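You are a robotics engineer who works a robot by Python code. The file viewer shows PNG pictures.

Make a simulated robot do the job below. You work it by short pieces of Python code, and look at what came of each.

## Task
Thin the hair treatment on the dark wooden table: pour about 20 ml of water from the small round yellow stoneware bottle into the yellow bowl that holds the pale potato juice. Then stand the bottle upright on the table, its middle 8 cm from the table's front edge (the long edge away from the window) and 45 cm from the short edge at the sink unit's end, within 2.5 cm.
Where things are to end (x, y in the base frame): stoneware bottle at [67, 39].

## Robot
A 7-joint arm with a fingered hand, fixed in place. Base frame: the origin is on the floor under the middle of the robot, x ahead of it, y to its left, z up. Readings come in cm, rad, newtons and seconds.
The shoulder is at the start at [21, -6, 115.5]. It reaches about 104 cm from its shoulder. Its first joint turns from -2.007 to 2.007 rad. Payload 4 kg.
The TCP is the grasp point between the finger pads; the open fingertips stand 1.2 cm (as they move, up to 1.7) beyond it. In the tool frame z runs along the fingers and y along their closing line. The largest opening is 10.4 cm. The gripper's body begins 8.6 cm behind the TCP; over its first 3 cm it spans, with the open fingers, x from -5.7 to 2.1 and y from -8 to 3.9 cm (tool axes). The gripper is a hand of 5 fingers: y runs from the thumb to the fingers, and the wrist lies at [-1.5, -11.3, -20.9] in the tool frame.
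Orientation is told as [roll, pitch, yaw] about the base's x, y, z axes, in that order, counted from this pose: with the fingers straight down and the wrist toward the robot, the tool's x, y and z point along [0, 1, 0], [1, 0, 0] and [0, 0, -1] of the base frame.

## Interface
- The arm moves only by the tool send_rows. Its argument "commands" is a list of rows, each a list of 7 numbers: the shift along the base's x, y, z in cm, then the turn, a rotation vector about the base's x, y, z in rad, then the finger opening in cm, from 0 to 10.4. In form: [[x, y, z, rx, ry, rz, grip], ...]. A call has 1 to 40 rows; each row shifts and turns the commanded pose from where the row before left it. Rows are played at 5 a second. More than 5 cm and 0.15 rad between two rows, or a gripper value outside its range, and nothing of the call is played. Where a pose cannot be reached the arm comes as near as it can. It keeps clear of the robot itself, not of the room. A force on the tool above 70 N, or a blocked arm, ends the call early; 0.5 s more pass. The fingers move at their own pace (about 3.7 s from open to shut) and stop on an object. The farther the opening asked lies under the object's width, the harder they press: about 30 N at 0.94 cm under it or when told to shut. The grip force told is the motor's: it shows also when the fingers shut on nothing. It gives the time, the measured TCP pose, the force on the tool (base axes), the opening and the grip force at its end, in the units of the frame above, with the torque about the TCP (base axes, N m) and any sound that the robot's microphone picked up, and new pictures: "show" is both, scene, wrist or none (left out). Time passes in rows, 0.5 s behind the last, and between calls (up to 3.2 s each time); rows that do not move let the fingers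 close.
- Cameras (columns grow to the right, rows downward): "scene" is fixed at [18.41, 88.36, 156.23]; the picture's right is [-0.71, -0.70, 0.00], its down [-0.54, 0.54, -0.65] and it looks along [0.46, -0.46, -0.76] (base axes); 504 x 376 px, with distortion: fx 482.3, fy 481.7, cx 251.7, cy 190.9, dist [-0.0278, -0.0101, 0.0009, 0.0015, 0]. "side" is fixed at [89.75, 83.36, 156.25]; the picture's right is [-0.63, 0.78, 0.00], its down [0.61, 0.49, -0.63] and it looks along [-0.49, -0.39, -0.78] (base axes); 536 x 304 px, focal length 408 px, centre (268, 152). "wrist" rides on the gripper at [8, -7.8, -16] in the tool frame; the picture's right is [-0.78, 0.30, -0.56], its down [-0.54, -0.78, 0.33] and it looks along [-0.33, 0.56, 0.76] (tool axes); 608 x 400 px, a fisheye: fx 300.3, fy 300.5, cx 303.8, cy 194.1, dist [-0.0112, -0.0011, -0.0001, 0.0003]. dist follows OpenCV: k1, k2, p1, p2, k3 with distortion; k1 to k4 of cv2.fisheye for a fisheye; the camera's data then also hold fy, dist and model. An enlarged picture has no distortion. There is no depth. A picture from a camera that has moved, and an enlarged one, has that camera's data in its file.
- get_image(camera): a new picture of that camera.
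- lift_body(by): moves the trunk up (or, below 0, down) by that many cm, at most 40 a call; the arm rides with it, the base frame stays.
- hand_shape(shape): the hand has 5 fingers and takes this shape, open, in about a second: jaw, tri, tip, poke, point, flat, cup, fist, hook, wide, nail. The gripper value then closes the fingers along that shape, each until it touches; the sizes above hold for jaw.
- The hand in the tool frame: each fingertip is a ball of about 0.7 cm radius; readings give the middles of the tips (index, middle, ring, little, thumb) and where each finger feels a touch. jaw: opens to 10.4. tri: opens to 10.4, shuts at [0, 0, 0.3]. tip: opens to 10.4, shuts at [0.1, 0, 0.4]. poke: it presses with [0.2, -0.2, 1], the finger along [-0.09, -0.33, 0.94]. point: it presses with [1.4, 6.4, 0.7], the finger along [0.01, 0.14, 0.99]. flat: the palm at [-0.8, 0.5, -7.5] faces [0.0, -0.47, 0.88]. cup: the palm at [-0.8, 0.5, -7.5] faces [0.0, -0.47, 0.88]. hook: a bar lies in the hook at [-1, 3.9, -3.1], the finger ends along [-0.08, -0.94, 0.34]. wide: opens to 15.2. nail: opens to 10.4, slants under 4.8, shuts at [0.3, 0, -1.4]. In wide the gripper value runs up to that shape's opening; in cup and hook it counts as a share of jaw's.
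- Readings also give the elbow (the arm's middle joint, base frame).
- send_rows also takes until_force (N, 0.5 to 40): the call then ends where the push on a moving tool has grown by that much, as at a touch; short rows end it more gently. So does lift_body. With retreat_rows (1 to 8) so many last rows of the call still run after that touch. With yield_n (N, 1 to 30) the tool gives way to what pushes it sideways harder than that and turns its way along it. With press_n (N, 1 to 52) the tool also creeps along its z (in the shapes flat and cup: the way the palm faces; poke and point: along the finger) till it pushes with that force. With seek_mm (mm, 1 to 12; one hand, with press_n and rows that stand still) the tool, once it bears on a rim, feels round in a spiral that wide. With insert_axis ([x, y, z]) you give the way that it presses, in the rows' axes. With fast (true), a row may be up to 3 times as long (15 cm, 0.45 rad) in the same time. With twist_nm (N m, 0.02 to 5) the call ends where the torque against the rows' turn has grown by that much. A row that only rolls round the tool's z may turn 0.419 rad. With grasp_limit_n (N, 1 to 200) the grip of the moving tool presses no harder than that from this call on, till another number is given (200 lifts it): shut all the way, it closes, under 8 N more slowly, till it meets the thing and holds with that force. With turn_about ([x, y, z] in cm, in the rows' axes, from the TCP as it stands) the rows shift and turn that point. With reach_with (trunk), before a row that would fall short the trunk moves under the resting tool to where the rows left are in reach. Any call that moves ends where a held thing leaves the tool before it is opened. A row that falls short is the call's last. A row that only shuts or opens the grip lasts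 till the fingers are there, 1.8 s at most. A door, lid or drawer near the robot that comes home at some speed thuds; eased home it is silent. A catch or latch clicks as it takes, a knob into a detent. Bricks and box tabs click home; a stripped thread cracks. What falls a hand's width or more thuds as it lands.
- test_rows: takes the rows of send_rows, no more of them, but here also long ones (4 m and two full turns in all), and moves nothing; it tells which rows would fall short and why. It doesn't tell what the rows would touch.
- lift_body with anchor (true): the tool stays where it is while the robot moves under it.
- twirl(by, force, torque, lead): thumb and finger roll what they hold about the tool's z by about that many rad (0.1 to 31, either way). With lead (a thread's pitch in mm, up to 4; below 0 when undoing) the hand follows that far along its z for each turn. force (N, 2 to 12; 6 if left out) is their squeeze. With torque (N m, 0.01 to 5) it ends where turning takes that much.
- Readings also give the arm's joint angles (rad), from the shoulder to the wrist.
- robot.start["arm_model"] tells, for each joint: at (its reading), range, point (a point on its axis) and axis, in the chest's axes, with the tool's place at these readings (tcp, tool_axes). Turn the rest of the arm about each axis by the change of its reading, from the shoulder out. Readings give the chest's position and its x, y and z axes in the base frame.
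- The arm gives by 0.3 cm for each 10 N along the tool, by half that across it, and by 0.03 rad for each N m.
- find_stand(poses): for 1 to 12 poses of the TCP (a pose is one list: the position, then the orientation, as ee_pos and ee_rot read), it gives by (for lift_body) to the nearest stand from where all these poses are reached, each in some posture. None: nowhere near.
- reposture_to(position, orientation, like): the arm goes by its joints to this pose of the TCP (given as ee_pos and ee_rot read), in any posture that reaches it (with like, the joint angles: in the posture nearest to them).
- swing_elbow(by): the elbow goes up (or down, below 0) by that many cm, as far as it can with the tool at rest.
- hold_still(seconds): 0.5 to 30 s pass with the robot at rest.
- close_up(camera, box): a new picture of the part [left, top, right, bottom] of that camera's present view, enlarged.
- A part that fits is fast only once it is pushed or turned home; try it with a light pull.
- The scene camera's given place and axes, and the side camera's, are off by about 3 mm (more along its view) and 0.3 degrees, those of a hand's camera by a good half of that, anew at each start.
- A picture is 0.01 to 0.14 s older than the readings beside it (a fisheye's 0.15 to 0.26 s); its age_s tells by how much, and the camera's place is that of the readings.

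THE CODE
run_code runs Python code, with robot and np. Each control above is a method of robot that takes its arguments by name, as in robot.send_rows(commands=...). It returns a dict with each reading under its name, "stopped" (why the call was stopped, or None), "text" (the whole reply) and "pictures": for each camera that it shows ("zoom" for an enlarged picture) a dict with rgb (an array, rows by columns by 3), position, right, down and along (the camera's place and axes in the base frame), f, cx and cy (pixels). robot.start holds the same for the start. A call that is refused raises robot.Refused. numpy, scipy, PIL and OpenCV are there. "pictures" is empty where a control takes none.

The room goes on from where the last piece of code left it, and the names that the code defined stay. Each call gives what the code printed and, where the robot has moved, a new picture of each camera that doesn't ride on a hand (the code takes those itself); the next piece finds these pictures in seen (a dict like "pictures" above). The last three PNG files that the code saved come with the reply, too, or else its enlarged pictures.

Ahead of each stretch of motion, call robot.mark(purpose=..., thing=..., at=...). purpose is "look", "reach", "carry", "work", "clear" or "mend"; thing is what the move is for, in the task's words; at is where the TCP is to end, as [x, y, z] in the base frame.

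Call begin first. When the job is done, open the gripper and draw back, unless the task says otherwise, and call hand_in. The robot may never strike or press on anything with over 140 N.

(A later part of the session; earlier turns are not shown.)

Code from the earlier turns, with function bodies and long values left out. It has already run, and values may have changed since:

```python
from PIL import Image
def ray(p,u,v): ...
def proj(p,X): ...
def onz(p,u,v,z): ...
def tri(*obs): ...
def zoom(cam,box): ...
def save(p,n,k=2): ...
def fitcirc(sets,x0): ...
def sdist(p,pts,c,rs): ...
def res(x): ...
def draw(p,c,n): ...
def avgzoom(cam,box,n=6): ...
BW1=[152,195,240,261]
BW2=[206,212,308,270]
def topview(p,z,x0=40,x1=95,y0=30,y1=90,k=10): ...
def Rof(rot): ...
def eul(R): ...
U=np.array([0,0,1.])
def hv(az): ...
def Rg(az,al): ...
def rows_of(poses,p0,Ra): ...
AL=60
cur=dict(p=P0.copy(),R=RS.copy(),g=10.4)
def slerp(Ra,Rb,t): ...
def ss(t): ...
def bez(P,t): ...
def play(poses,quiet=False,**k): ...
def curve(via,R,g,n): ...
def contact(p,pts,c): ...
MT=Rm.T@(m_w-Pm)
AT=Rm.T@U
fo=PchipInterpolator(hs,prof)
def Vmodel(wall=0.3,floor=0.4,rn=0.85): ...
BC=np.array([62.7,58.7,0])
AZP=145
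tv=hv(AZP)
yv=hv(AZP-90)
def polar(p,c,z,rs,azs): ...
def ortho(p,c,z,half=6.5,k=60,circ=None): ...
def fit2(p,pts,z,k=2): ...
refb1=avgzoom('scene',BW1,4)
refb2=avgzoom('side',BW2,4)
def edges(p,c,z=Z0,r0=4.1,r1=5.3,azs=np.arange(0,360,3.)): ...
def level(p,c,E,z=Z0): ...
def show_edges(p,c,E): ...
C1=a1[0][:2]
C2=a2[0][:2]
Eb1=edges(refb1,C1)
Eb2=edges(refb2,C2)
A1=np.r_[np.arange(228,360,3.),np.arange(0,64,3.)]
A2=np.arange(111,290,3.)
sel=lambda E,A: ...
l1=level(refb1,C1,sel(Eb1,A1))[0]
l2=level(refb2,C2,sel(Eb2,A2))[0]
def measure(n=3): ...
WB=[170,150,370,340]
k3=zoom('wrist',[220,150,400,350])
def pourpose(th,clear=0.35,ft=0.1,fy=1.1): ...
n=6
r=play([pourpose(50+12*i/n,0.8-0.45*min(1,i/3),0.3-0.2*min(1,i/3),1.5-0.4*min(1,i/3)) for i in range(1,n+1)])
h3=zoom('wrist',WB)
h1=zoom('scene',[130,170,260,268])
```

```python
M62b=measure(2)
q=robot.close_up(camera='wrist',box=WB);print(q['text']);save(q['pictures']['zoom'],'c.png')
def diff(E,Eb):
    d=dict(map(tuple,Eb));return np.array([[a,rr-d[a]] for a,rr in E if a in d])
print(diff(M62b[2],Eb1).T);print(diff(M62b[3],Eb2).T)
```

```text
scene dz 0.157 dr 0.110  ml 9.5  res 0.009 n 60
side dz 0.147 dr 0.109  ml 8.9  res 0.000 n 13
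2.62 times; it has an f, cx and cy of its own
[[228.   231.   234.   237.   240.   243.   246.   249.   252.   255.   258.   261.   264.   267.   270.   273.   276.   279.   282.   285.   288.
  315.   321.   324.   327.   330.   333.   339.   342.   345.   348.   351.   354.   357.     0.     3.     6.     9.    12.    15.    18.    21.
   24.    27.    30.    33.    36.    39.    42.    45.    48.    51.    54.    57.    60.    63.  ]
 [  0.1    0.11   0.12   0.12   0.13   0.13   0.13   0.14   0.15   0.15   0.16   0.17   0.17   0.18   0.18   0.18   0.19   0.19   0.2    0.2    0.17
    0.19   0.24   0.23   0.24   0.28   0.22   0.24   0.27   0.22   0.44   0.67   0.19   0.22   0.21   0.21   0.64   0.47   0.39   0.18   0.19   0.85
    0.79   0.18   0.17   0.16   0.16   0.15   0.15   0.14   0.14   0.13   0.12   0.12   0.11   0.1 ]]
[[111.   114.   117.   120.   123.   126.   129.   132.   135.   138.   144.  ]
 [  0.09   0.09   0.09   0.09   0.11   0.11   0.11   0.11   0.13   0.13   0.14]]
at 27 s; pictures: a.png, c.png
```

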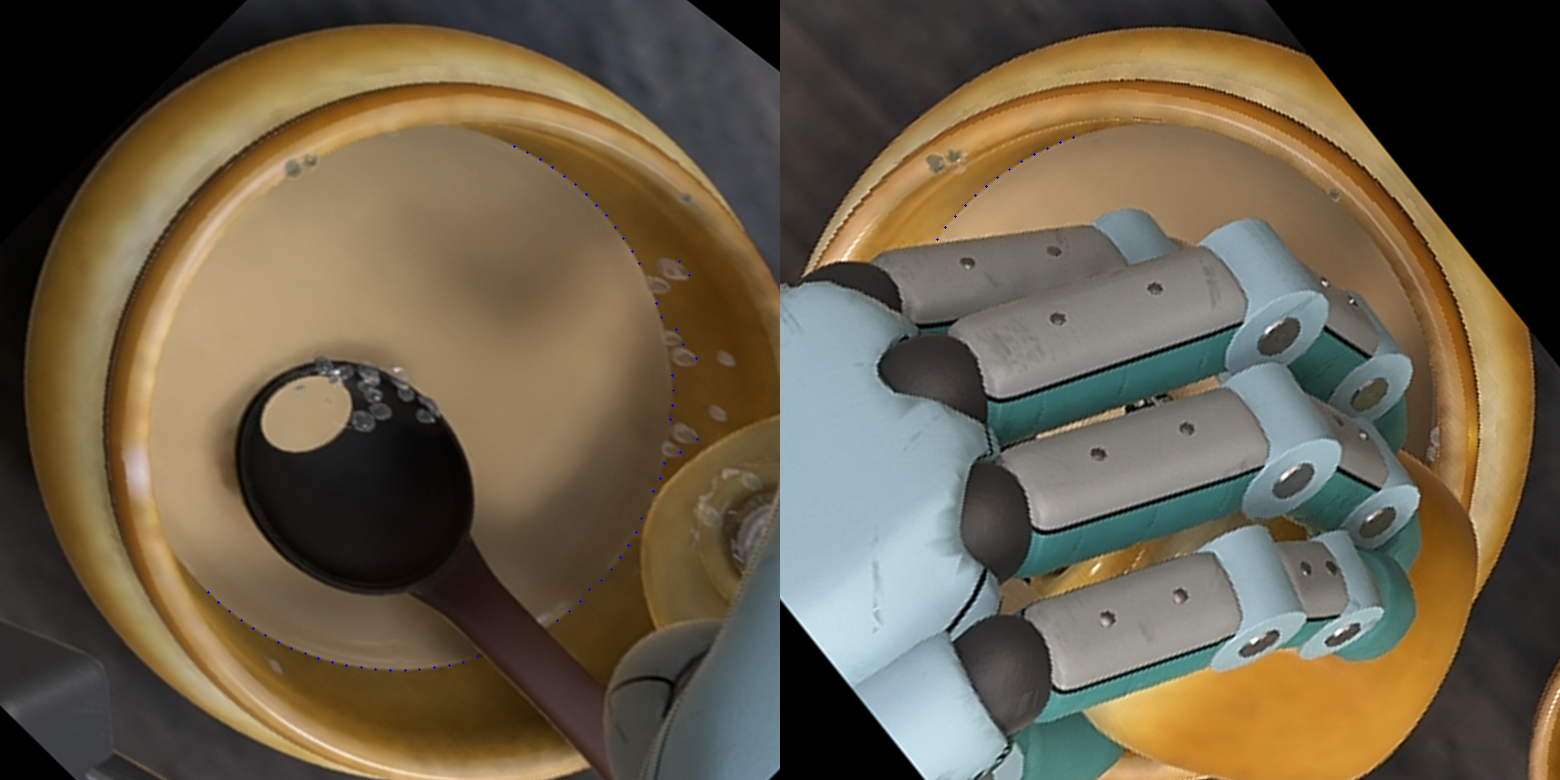

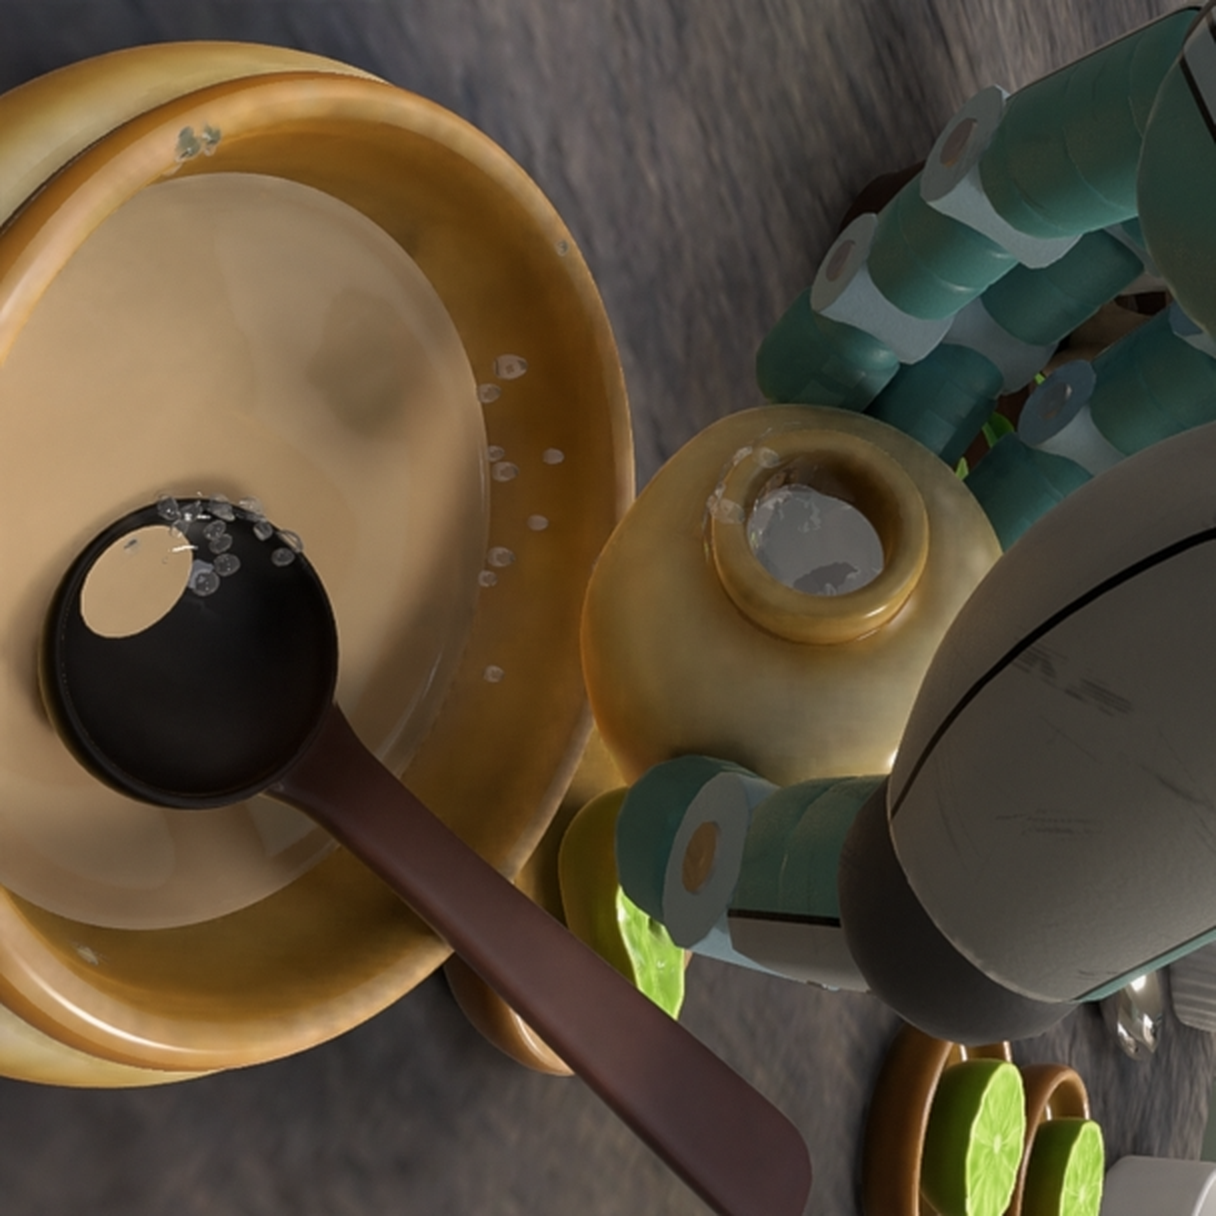

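```python
robot.mark(purpose='work',thing='pour water from the stoneware bottle into the yellow bowl',at=pourpose(72,fy=1.4)[0].tolist())
n=5
r=play([pourpose(62+10*i/n,0.35+.1*i/n,0.1,1.1+0.3*min(1,i/3)) for i in range(1,n+1)]);TH=72
h3=zoom('wrist',WB);save(h3,'c.png')
M72=measure(1)
```

```text
time_s: 28.1
ee_pos: [65.66, 58.94, 88.34]
ee_rot: [-0.734, 0.001, 0.963]
contact_force: [0.7, -0.2, -1.3]
torque: [0.03, 0.02, -0.01]
gripper_width: 4.17
gripper_force: 12.2
shape: jaw
fingertips: [[0.46, 2.56, 0.36], [-1.11, 2.71, 0.5], [-2.69, 2.1, -0.04], [-4.19, 2.26, -1.26], [0.0, -3.23, 0.29]]
touch: [[0.33, 2.17, 0.52], [-1.12, 2.32, 0.39], [-2.35, 1.55, 0.11], -, [-0.2, -2.72, 0.32]]
joint angles: [-1.328, 1.155, -0.305, 1.262, -1.225, 0.527, 1.094]
elbow: [31.83, 32.87, 129.36]
joints allow a turn about the tool's z of: [1.222, -1.571]
trunk travel left (down, up): [-69.0, 22.0]
chest position: [21.04, 0.21, 115.42]
chest axes: [[1.0, 0.0, -0.0008], [0.0, 1.0, -0.0011], [0.0008, 0.0011, 1.0]]
scene dz 0.231 dr 0.148  ml 14.1  res 0.012 n 38
side dz 0.410 dr 0.169  ml 25.1  res 0.010 n 8
at 29 s; pictures: scene, side, c.png, a.png
```

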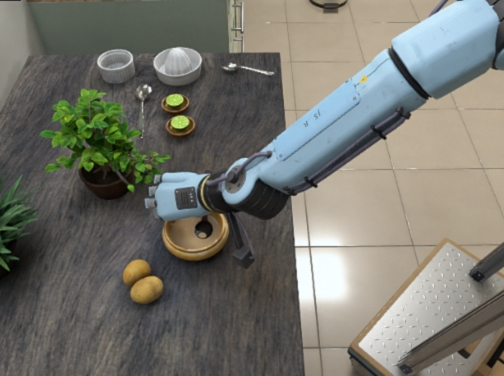

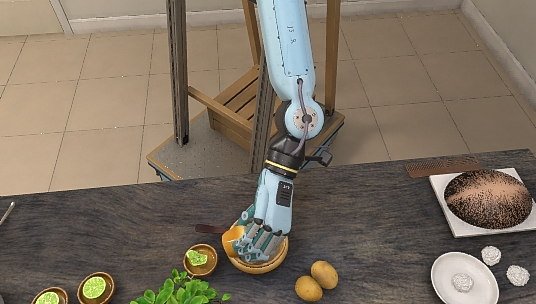

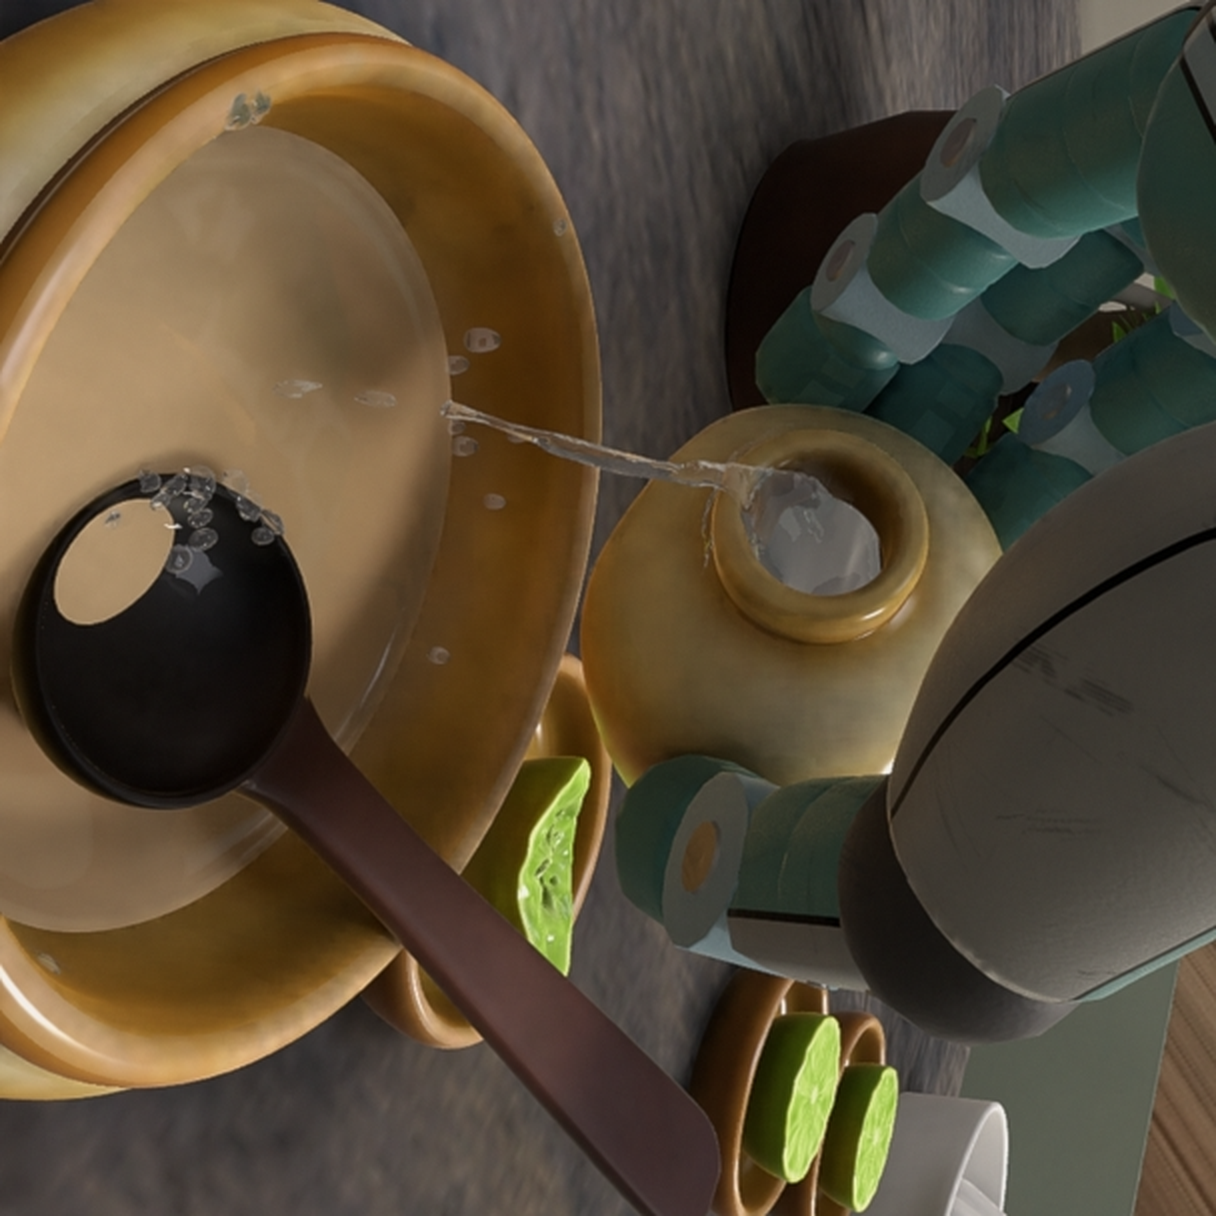

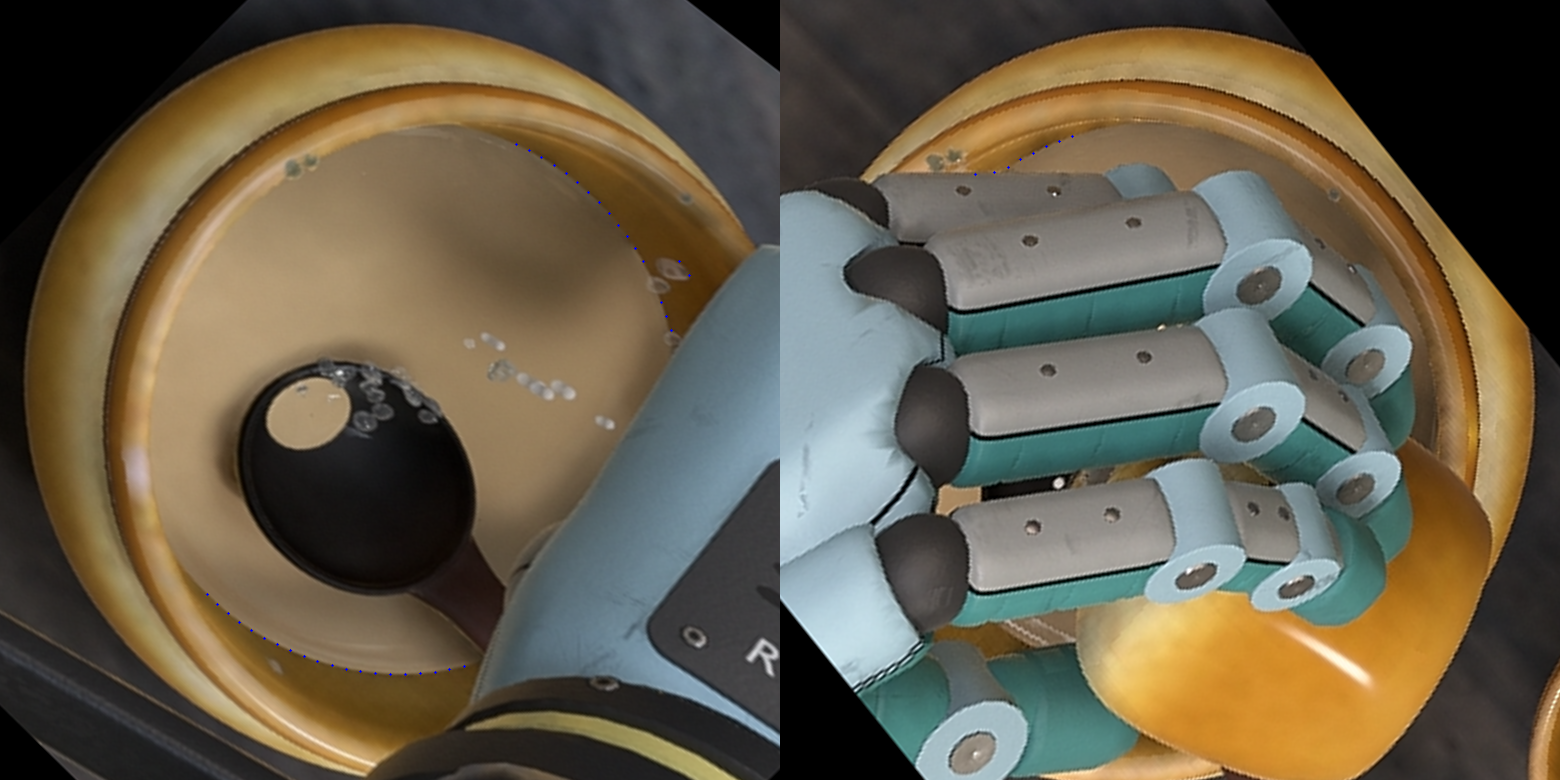

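```python
M72b=measure(2)
q=robot.close_up(camera='wrist',box=WB);save(q['pictures']['zoom'],'c.png')
print(diff(M72b[2],Eb1).T);print(diff(M72b[3],Eb2).T)
```

```text
scene dz 0.272 dr 0.162  ml 16.6  res 0.007 n 38
side dz 0.240 dr 0.168  ml 14.7  res 0.003 n 9
[[228.   231.   234.   237.   240.   243.   246.   249.   252.   255.   258.   261.   264.   267.   270.   273.   276.   279.   282.   285.    12.
   15.    18.    21.    24.    27.    30.    33.    36.    39.    42.    45.    48.    51.    54.    57.    60.    63.  ]
 [  0.15   0.16   0.18   0.17   0.19   0.2    0.21   0.22   0.23   0.23   0.25   0.26   0.26   0.27   0.28   0.29   0.3    0.31   0.31   0.32   0.34
    0.29   0.29   0.47   0.29   0.27   0.27   0.29   0.25   0.23   0.22   0.21   0.2    0.19   0.18   0.17   0.16   0.15]]
[[111.   114.   117.   120.   123.   126.   129.   132.  ]
 [  0.14   0.14   0.14   0.14   0.16   0.14   0.2    0.38]]
at 31 s; pictures: a.png, c.png
```

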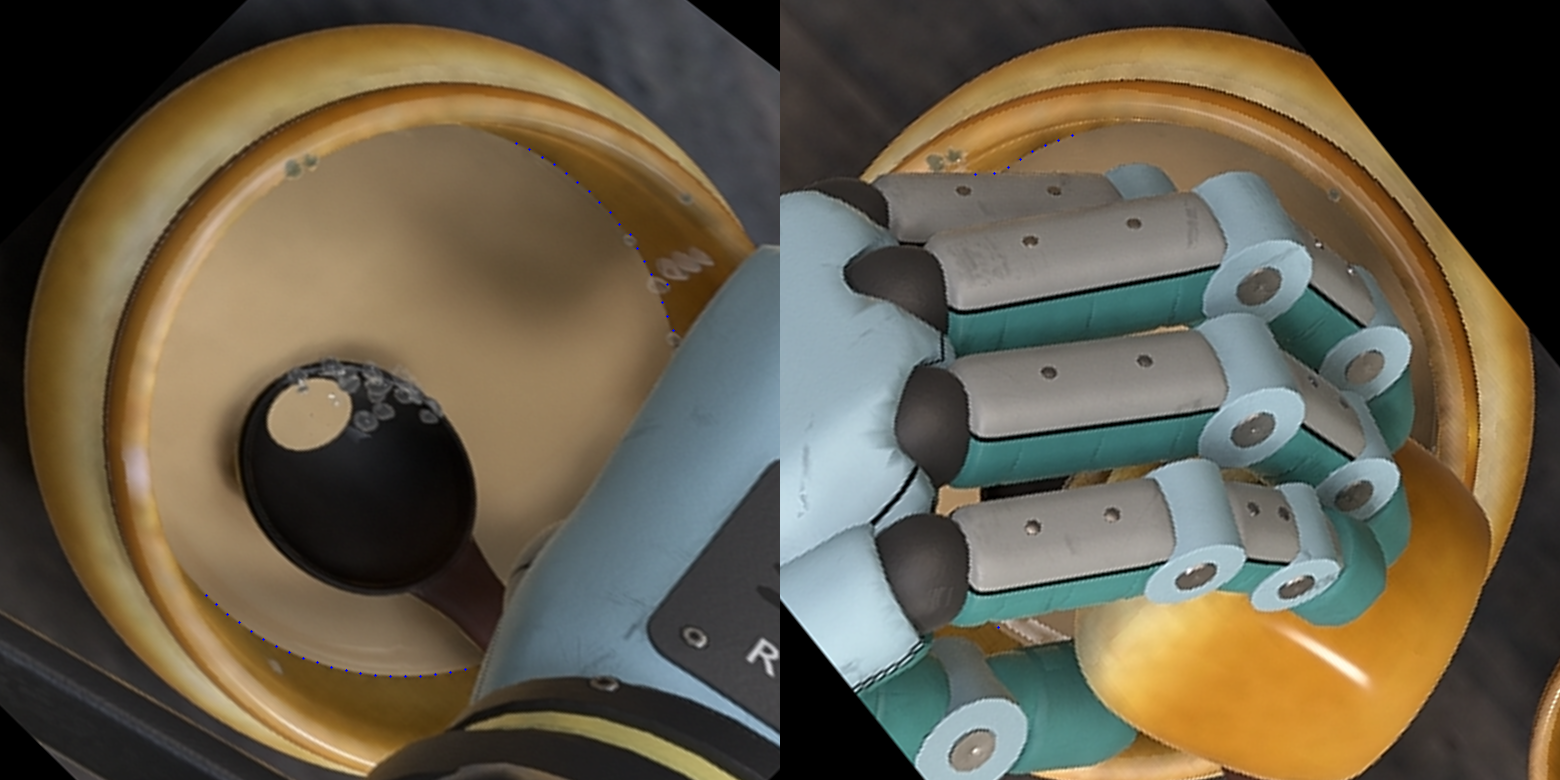

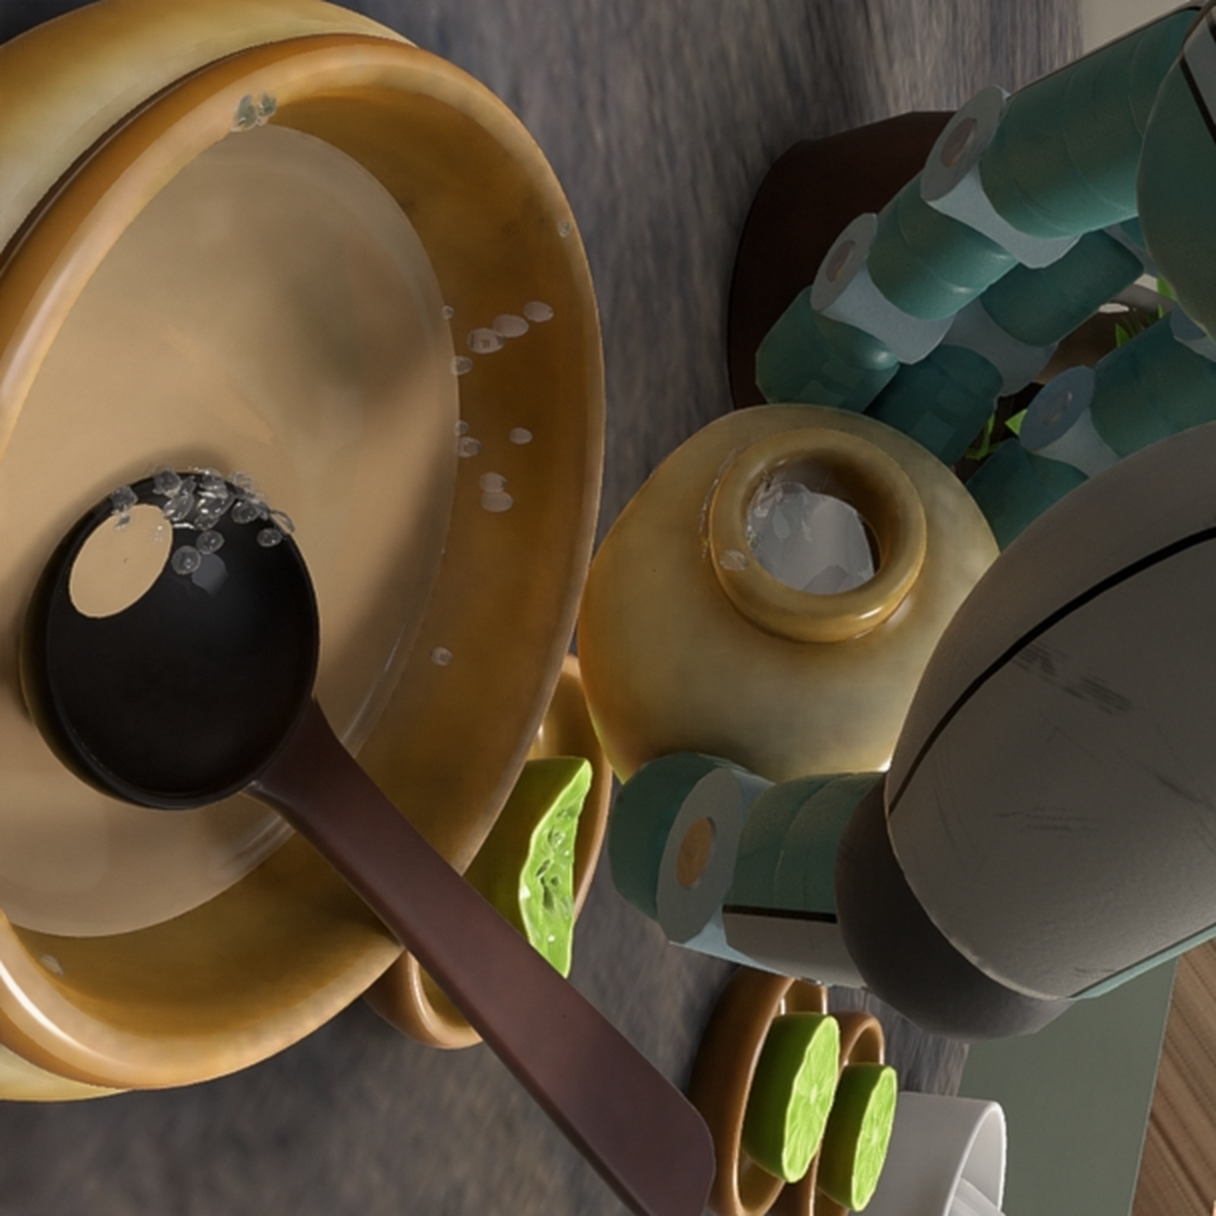

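```python
robot.mark(purpose='work',thing='pour water from the stoneware bottle into the yellow bowl',at=pourpose(76.3,0.45,fy=1.4)[0].tolist())
r=play([pourpose(t,0.45,0.1,1.4) for t in (74.3,76.3)]);TH=76.3
```

```text
time_s: 32.3
ee_pos: [65.51, 58.83, 88.32]
ee_rot: [-0.811, 0.0, 0.961]
contact_force: [0.1, 0.0, -1.0]
torque: [0.01, 0.05, -0.03]
gripper_width: 4.15
gripper_force: 12.5
shape: jaw
fingertips: [[0.46, 2.56, 0.36], [-1.11, 2.71, 0.5], [-2.84, 2.04, 0.01], [-4.19, 2.26, -1.26], [0.0, -3.23, 0.29]]
touch: [[0.28, 2.22, 0.42], [-1.07, 2.25, 0.36], [-2.48, 1.62, 0.11], -, [-0.1, -2.85, 0.31]]
joint angles: [-1.358, 1.185, -0.33, 1.241, -1.237, 0.583, 1.091]
elbow: [30.68, 33.78, 128.04]
joints allow a turn about the tool's z of: [1.222, -1.396]
trunk travel left (down, up): [-69.0, 22.0]
chest position: [21.04, 0.22, 115.42]
chest axes: [[1.0, -0.0001, -0.0008], [0.0001, 1.0, -0.0011], [0.0008, 0.0011, 1.0]]
at 32 s; pictures: scene, side
```

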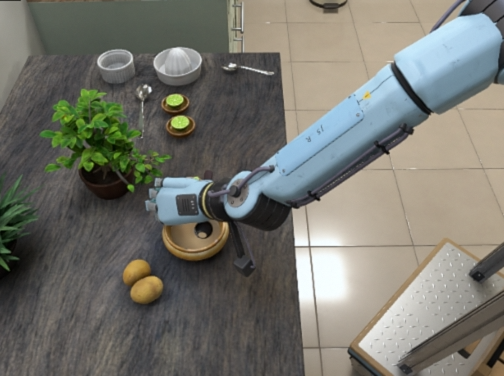

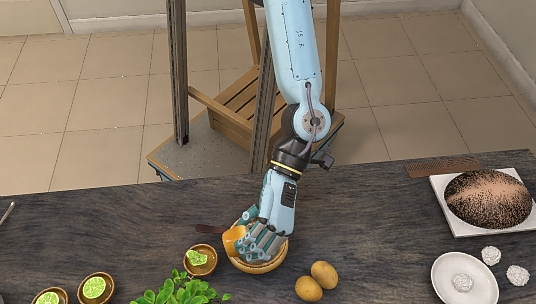

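```python
M76=measure(2)
q=robot.close_up(camera='wrist',box=WB);save(q['pictures']['zoom'],'c.png')
print(diff(M76[2],Eb1).T)
```

```text
scene dz 0.310 dr 0.179  ml 19.0  res 0.010 n 22
side dz 0.283 dr 0.185  ml 17.4  res 0.003 n 9
[[228.   231.   234.   237.   240.   243.   246.   249.   252.    27.    30.    33.    36.    39.    42.    45.    48.    51.    54.    57.    60.
   63.  ]
 [  0.16   0.18   0.19   0.2    0.21   0.22   0.23   0.24   0.26   0.29   0.3    0.3    0.27   0.24   0.24   0.24   0.22   0.21   0.2    0.19   0.18
    0.16]]
at 33 s; pictures: a.png, c.png
```

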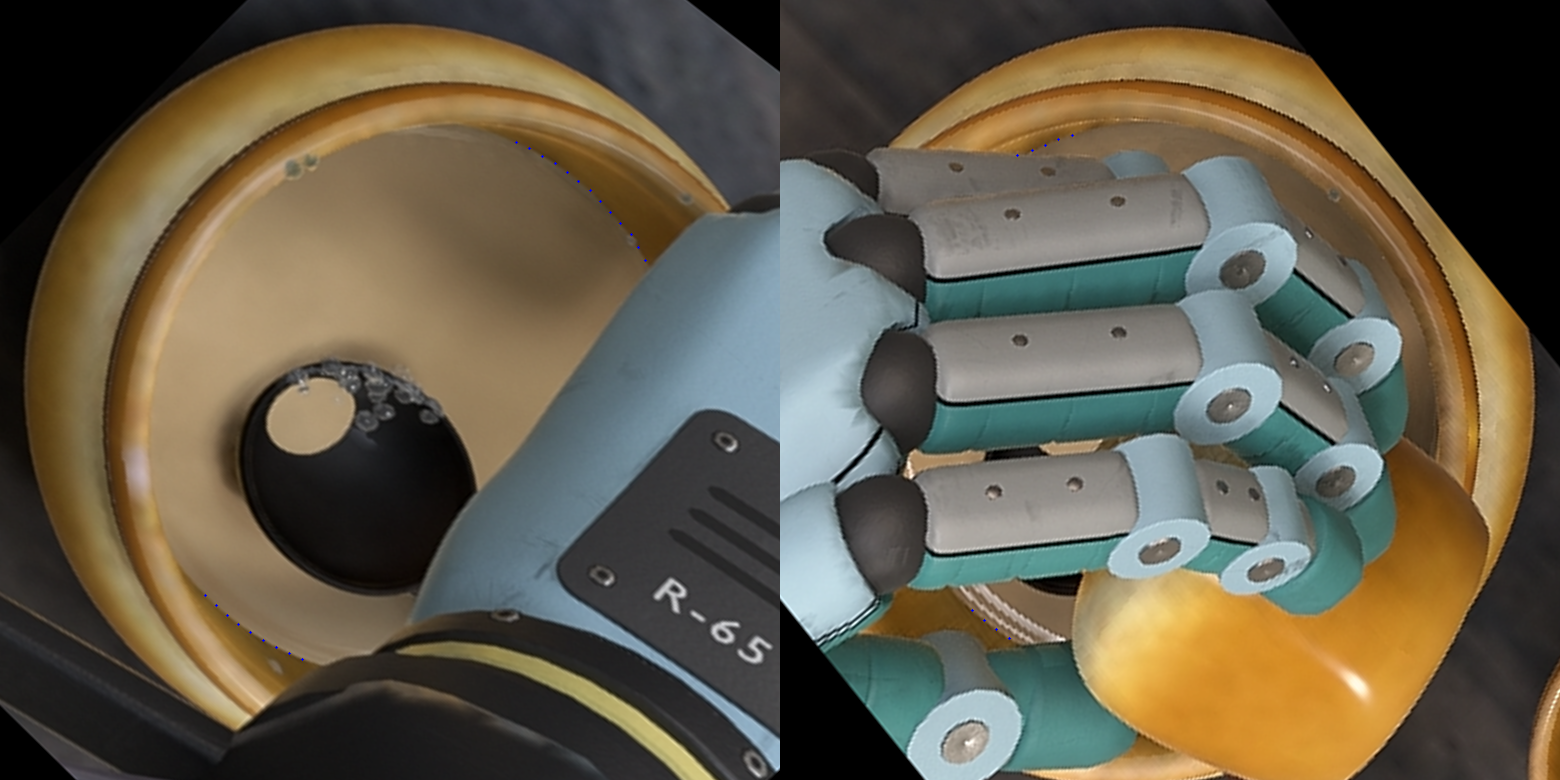

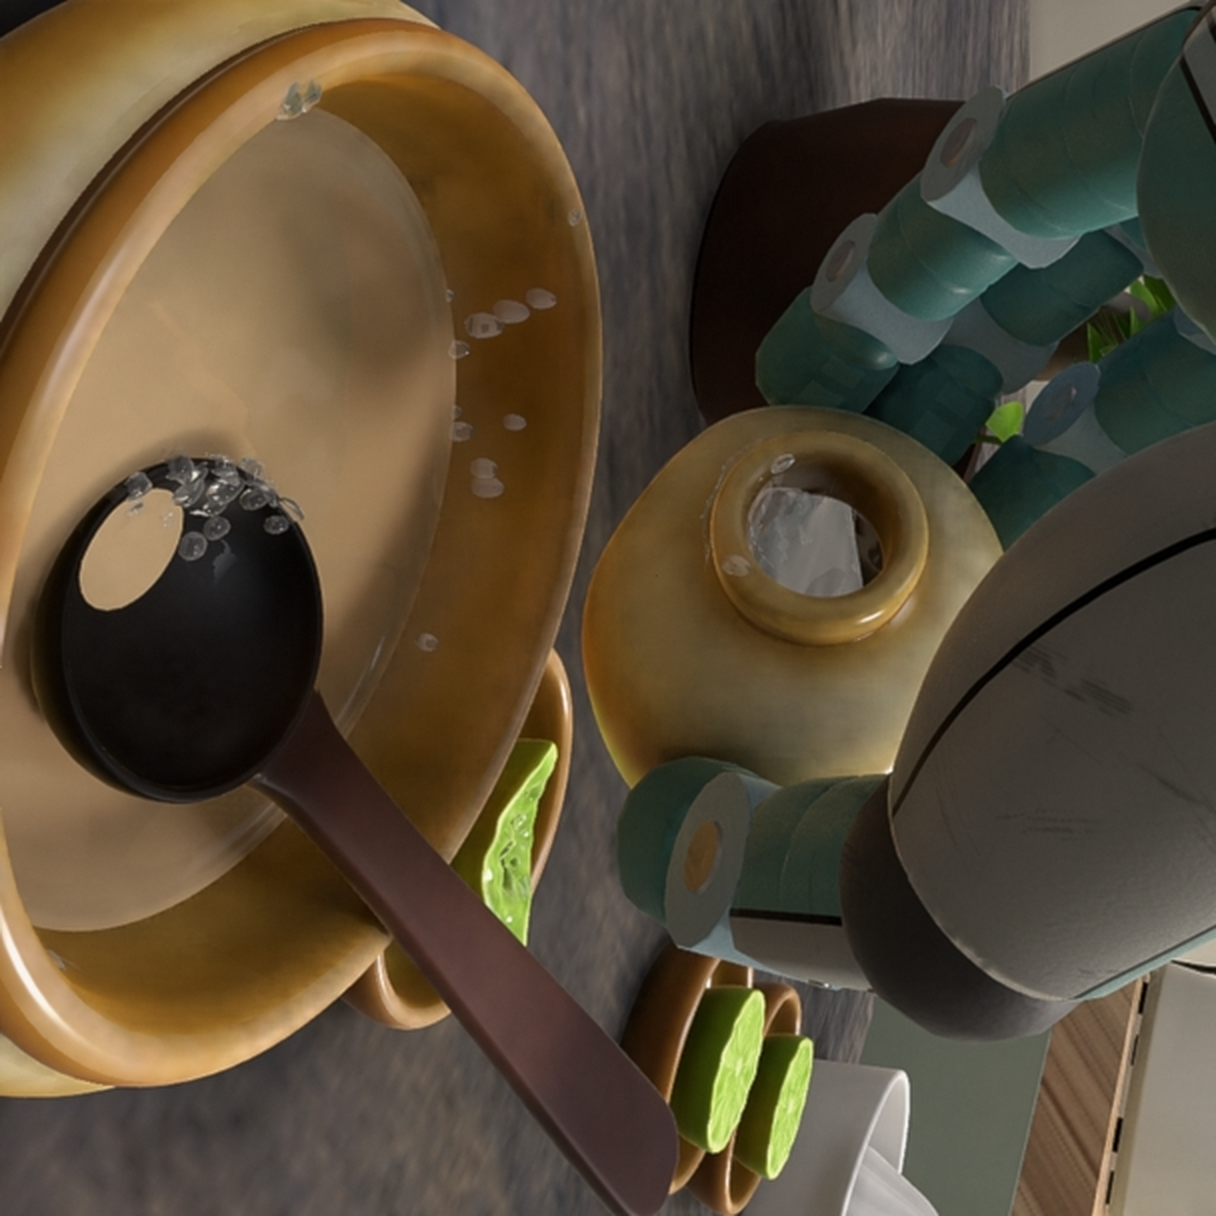

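```python
AZT=125;RT=Rg(AZT,AL);BT=MT-5.9*AT
PT=np.array([67.15,39.0,80.3])-RT@BT;print(PT)
ps=[];N=30
for i in range(1,N+1):
    th=TH*(1-ss(min(1,i/15)))
    p,_,_=pourpose(th,0.45,0.1,1.4)
    u=ss(np.clip((i-8)/15,0,1))
    up=ss(np.clip(i/12,0,1));dn=ss(np.clip((i-19)/(N-19),0,1))
    xy=(1-u)*p[:2]+u*PT[:2]
    z=((1-up)*p[2]+up*94.5)*(1-dn)+dn*(PT[2]+1.0)
    ps.append((np.r_[xy,z],Rg(AZP+(AZT-AZP)*u,AL+th),3.4))
print(np.array([p for p,_,_ in ps]).round(1).tolist())
rw=np.array(rows_of(ps,cur['p'],cur['R']));print(np.linalg.norm(rw[:,:3],axis=1).max(),np.linalg.norm(rw[:,3:6],axis=1).max())
t=robot.test_rows(commands=rw.tolist())['text'];print(t)
if t.startswith('every row'):
    robot.mark(purpose='carry',thing='stoneware bottle',at=PT.tolist())
    r=play(ps)
    Mend=measure(3)
    h1=zoom('scene',[200,120,330,218]);save(h1,'b.png');k3=zoom('wrist',[220,150,400,350]);save(k3,'c.png')
```

```text
[67.461 39.311 83.99 ]
[[65.6, 58.9, 88.4], [65.6, 58.9, 88.8], [65.6, 58.9, 89.4], [65.6, 58.9, 90.2], [65.6, 58.9, 91.1], [65.6, 58.9, 91.9], [65.5, 59.0, 92.6], [65.3, 59.1, 93.2], [65.2, 58.9, 93.7], [65.1, 58.3, 94.1], [65.1, 57.3, 94.4], [65.2, 56.0, 94.5], [65.3, 54.4, 94.5], [65.5, 52.5, 94.5], [65.8, 50.5, 94.5], [66.1, 48.5, 94.5], [66.4, 46.5, 94.5], [66.7, 44.6, 94.5], [66.9, 42.9, 94.5], [67.1, 41.4, 94.3], [67.3, 40.3, 93.7], [67.4, 39.6, 92.8], [67.5, 39.3, 91.6], [67.5, 39.3, 90.4], [67.5, 39.3, 89.1], [67.5, 39.3, 87.8], [67.5, 39.3, 86.7], [67.5, 39.3, 85.8], [67.5, 39.3, 85.2], [67.5, 39.3, 85.0]]
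2.0594243849763725 0.1329713350798678
every row is in reach
fingertips at the last pose, as now bent (base frame): [[69.2, 41.3, 84.9], [70.2, 40.3, 84.1], [70.6, 38.5, 83.6], [71.8, 37.1, 84.0], [64.7, 37.5, 84.8]]
time_s: 40.1
ee_pos: [67.48, 39.29, 85.04]
ee_rot: [0.519, 0.0, 0.614]
contact_force: [-0.4, 0.0, -1.0]
torque: [0.01, 0.03, 0.01]
gripper_width: 4.1
gripper_force: 12.0
shape: jaw
fingertips: [[0.61, 2.56, 0.3], [-1.11, 2.71, 0.5], [-2.84, 2.04, 0.01], [-4.19, 2.26, -1.26], [0.0, -3.23, 0.29]]
touch: [[0.4, 2.23, 0.56], [-1.13, 2.31, 0.35], [-2.48, 1.67, 0.13], -, [-0.08, -2.67, 0.39]]
joint angles: [-0.243, 1.012, 0.445, 1.868, -0.583, -0.335, 0.55]
elbow: [57.11, 4.76, 134.79]
joints allow a turn about the tool's z of: [3.491, -0.349]
trunk travel left (down, up): [-69.0, 22.0]
chest position: [21.12, 0.09, 115.4]
chest axes: [[1.0, 0.0, -0.001], [0.0, 1.0, -0.0003], [0.001, 0.0003, 1.0]]
scene dz 0.301 dr 0.187  ml 18.5  res 0.005 n 60
side dz 0.295 dr 0.188  ml 18.2  res 0.004 n 54
at 40 s; pictures: scene, side, a.png, b.png, c.png
```

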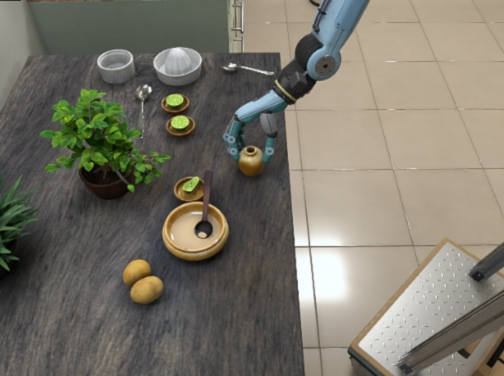

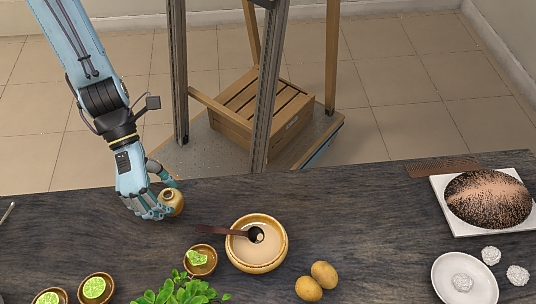

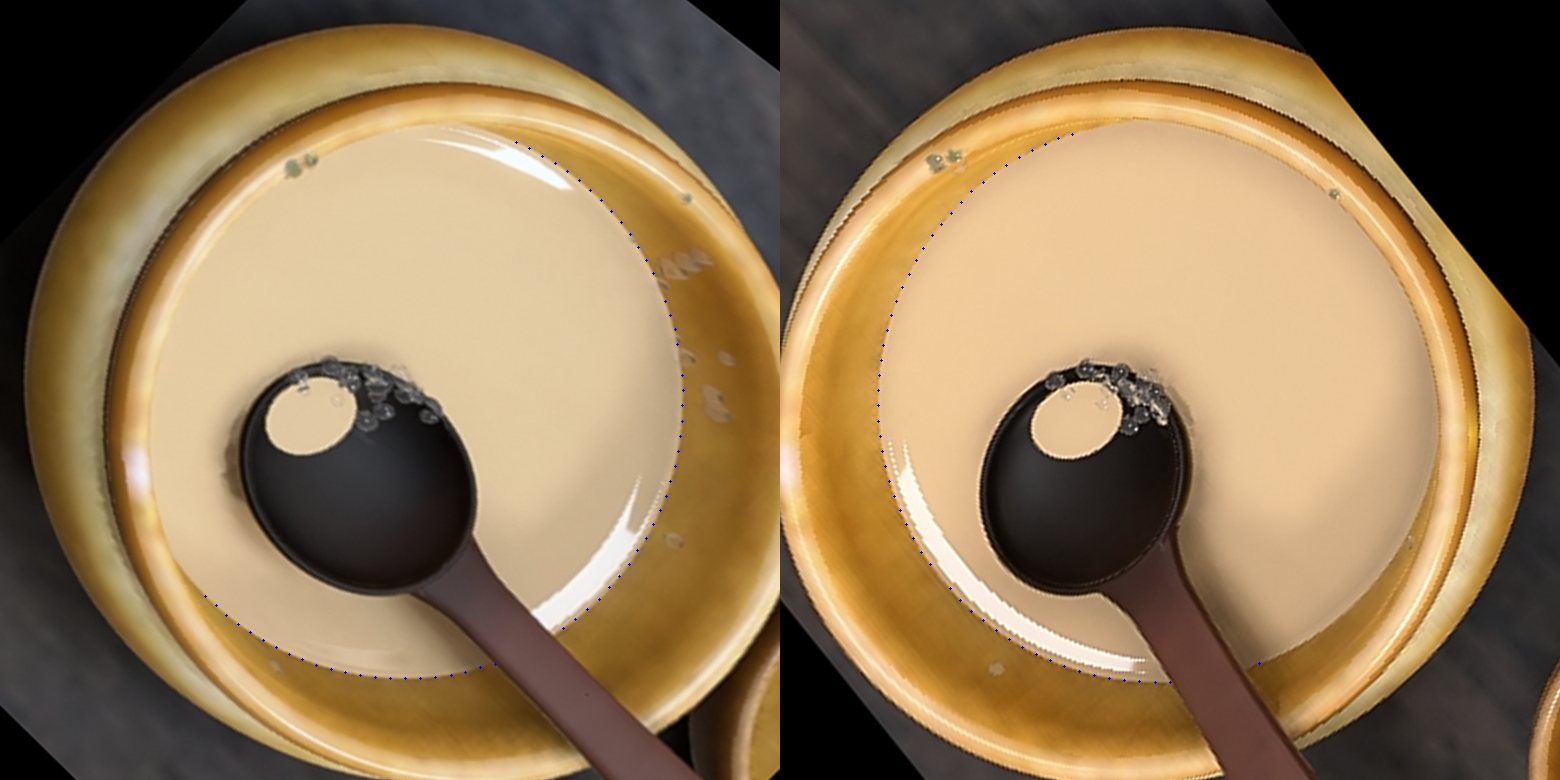

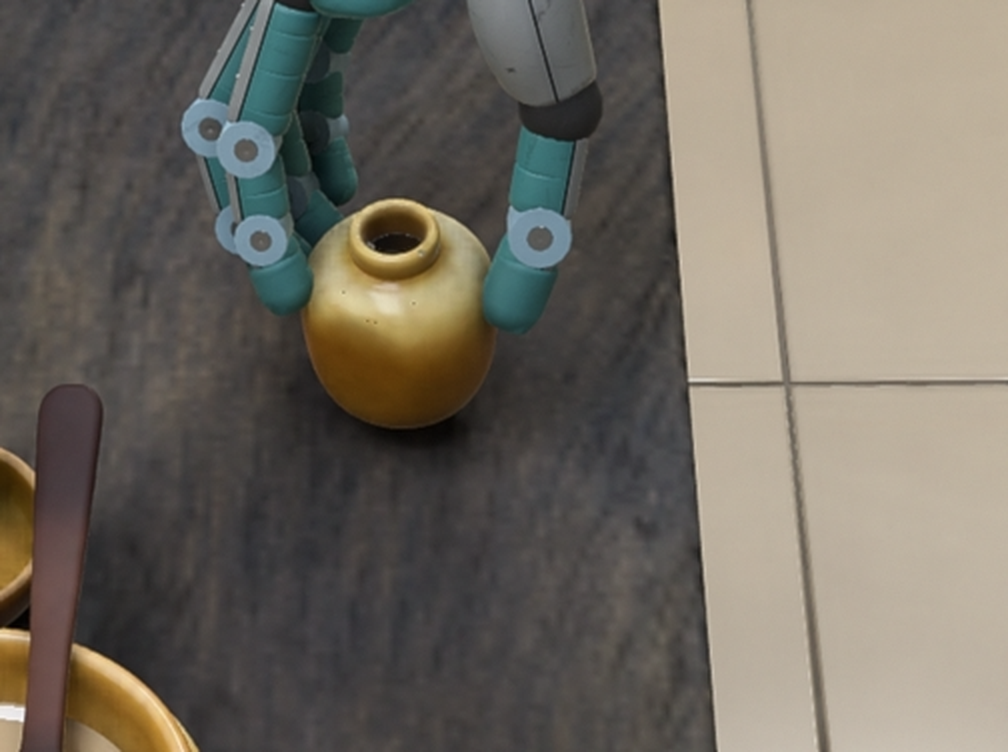

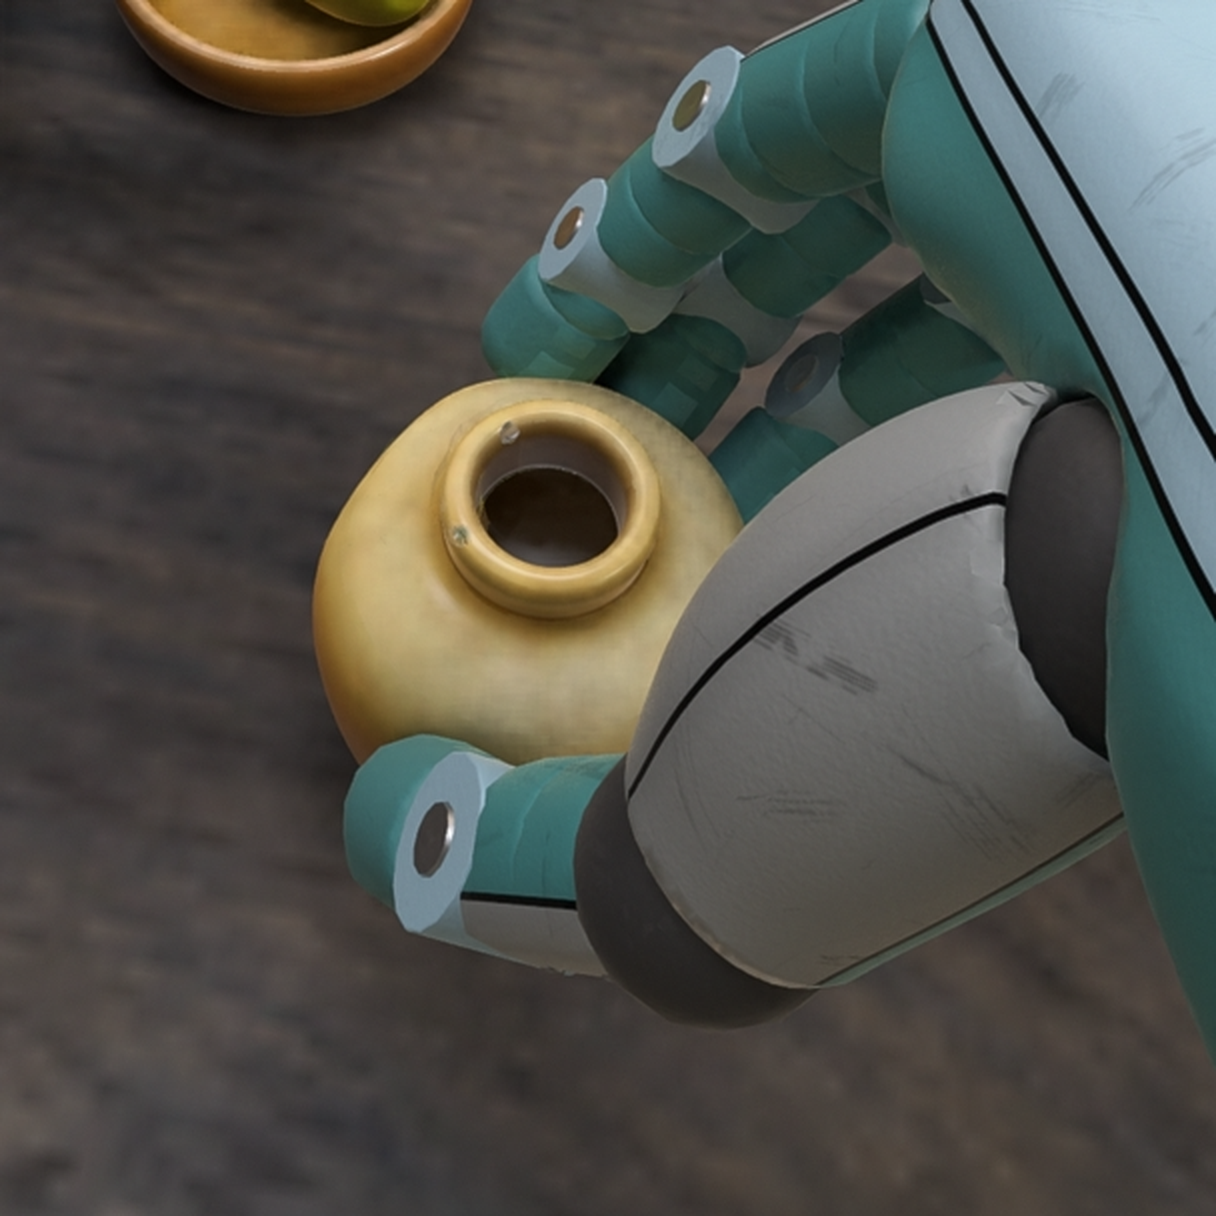

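```python
robot.mark(purpose='carry',thing='stoneware bottle',at=PT.tolist())
r=play([(PT+[0,0,d],RT,3.4) for d in (0.65,0.35,0.15,0.0,-0.12,-0.22)],until_force=2.5)
```

```text
time_s: 41.9
ee_pos: [67.44, 39.15, 84.18]
ee_rot: [0.519, -0.002, 0.614]
contact_force: [0.0, 0.4, 0.0]
torque: [0.02, -0.01, -0.01]
gripper_width: 4.14
gripper_force: 12.0
shape: jaw
fingertips: [[0.44, 2.57, 0.33], [-1.11, 2.71, 0.5], [-2.67, 1.98, 0.05], [-4.19, 2.26, -1.26], [0.07, -3.19, 0.33]]
touch: [[0.34, 2.23, 0.54], [-1.1, 2.29, 0.38], [-2.37, 1.56, 0.15], -, [0.01, -2.7, 0.41]]
joint angles: [-0.25, 1.031, 0.436, 1.861, -0.579, -0.351, 0.541]
elbow: [57.64, 5.08, 134.18]
joints allow a turn about the tool's z of: [3.491, -0.349]
trunk travel left (down, up): [-69.0, 22.0]
chest position: [21.11, 0.09, 115.4]
chest axes: [[1.0, 0.0, -0.001], [0.0, 1.0, -0.0003], [0.001, 0.0003, 1.0]]
stopped in row 6: the force on the tool changed by as much as was asked; the commanded pose now lies on the row's line, as far along as the tool got
at 42 s; pictures: scene, side
```

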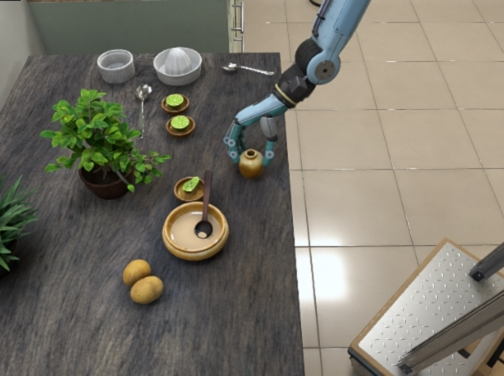

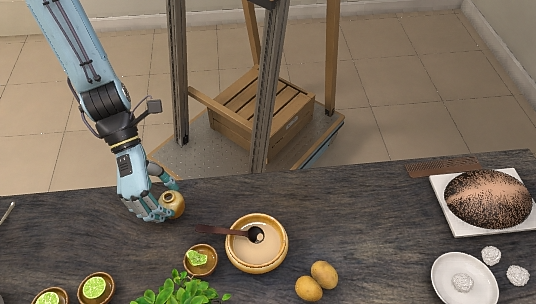

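```python
p0=cur['p'].copy();Rc=cur['R'].copy();pe=p0+np.array([0,-8,17.])
robot.mark(purpose='clear',thing='stoneware bottle',at=pe.tolist())
ps=[(p0,Rc,8.0)]+[(p,R,8.0) for p,R,g in curve([p0+[1,-1.5,9],pe],Rc,8.0,10)]
r=play(ps)
e1=avgzoom('scene',[210,135,294,198],2);e2=avgzoom('side',[125,175,225,232],2);e3=zoom('scene',[110,150,310,350])
save(e1,'a.png');save(e2,'b.png');save(e3,'c.png')
print(proj(e1,[67.15,38.7,86.2])*2,proj(e2,[67.15,39.3,86.2])*2)
```

```text
time_s: 45.8
ee_pos: [67.43, 31.27, 101.09]
ee_rot: [0.523, 0.001, 0.613]
contact_force: [-0.1, 0.0, -0.2]
torque: [0.01, -0.01, 0.01]
gripper_width: 8.1
gripper_force: 0.1
shape: jaw
fingertips: [[0.66, 4.53, 0.34], [-1.12, 4.65, 0.42], [-2.81, 4.7, 0.19], [-4.31, 4.85, -1.53], [0.03, -4.84, 0.3]]
joint angles: [0.213, 0.764, 0.864, 2.044, -0.724, -0.054, 0.62]
elbow: [52.05, -9.57, 144.49]
joints allow a turn about the tool's z of: [3.665, -3.665]
trunk travel left (down, up): [-69.0, 22.0]
chest position: [21.11, 0.05, 115.4]
chest axes: [[1.0, 0.0, -0.001], [0.0, 1.0, 0.0], [0.001, 0.0, 1.0]]
[[516.365 221.979]] [[466.352 224.02 ]]
at 46 s; pictures: scene, side, a.png, b.png, c.png
```

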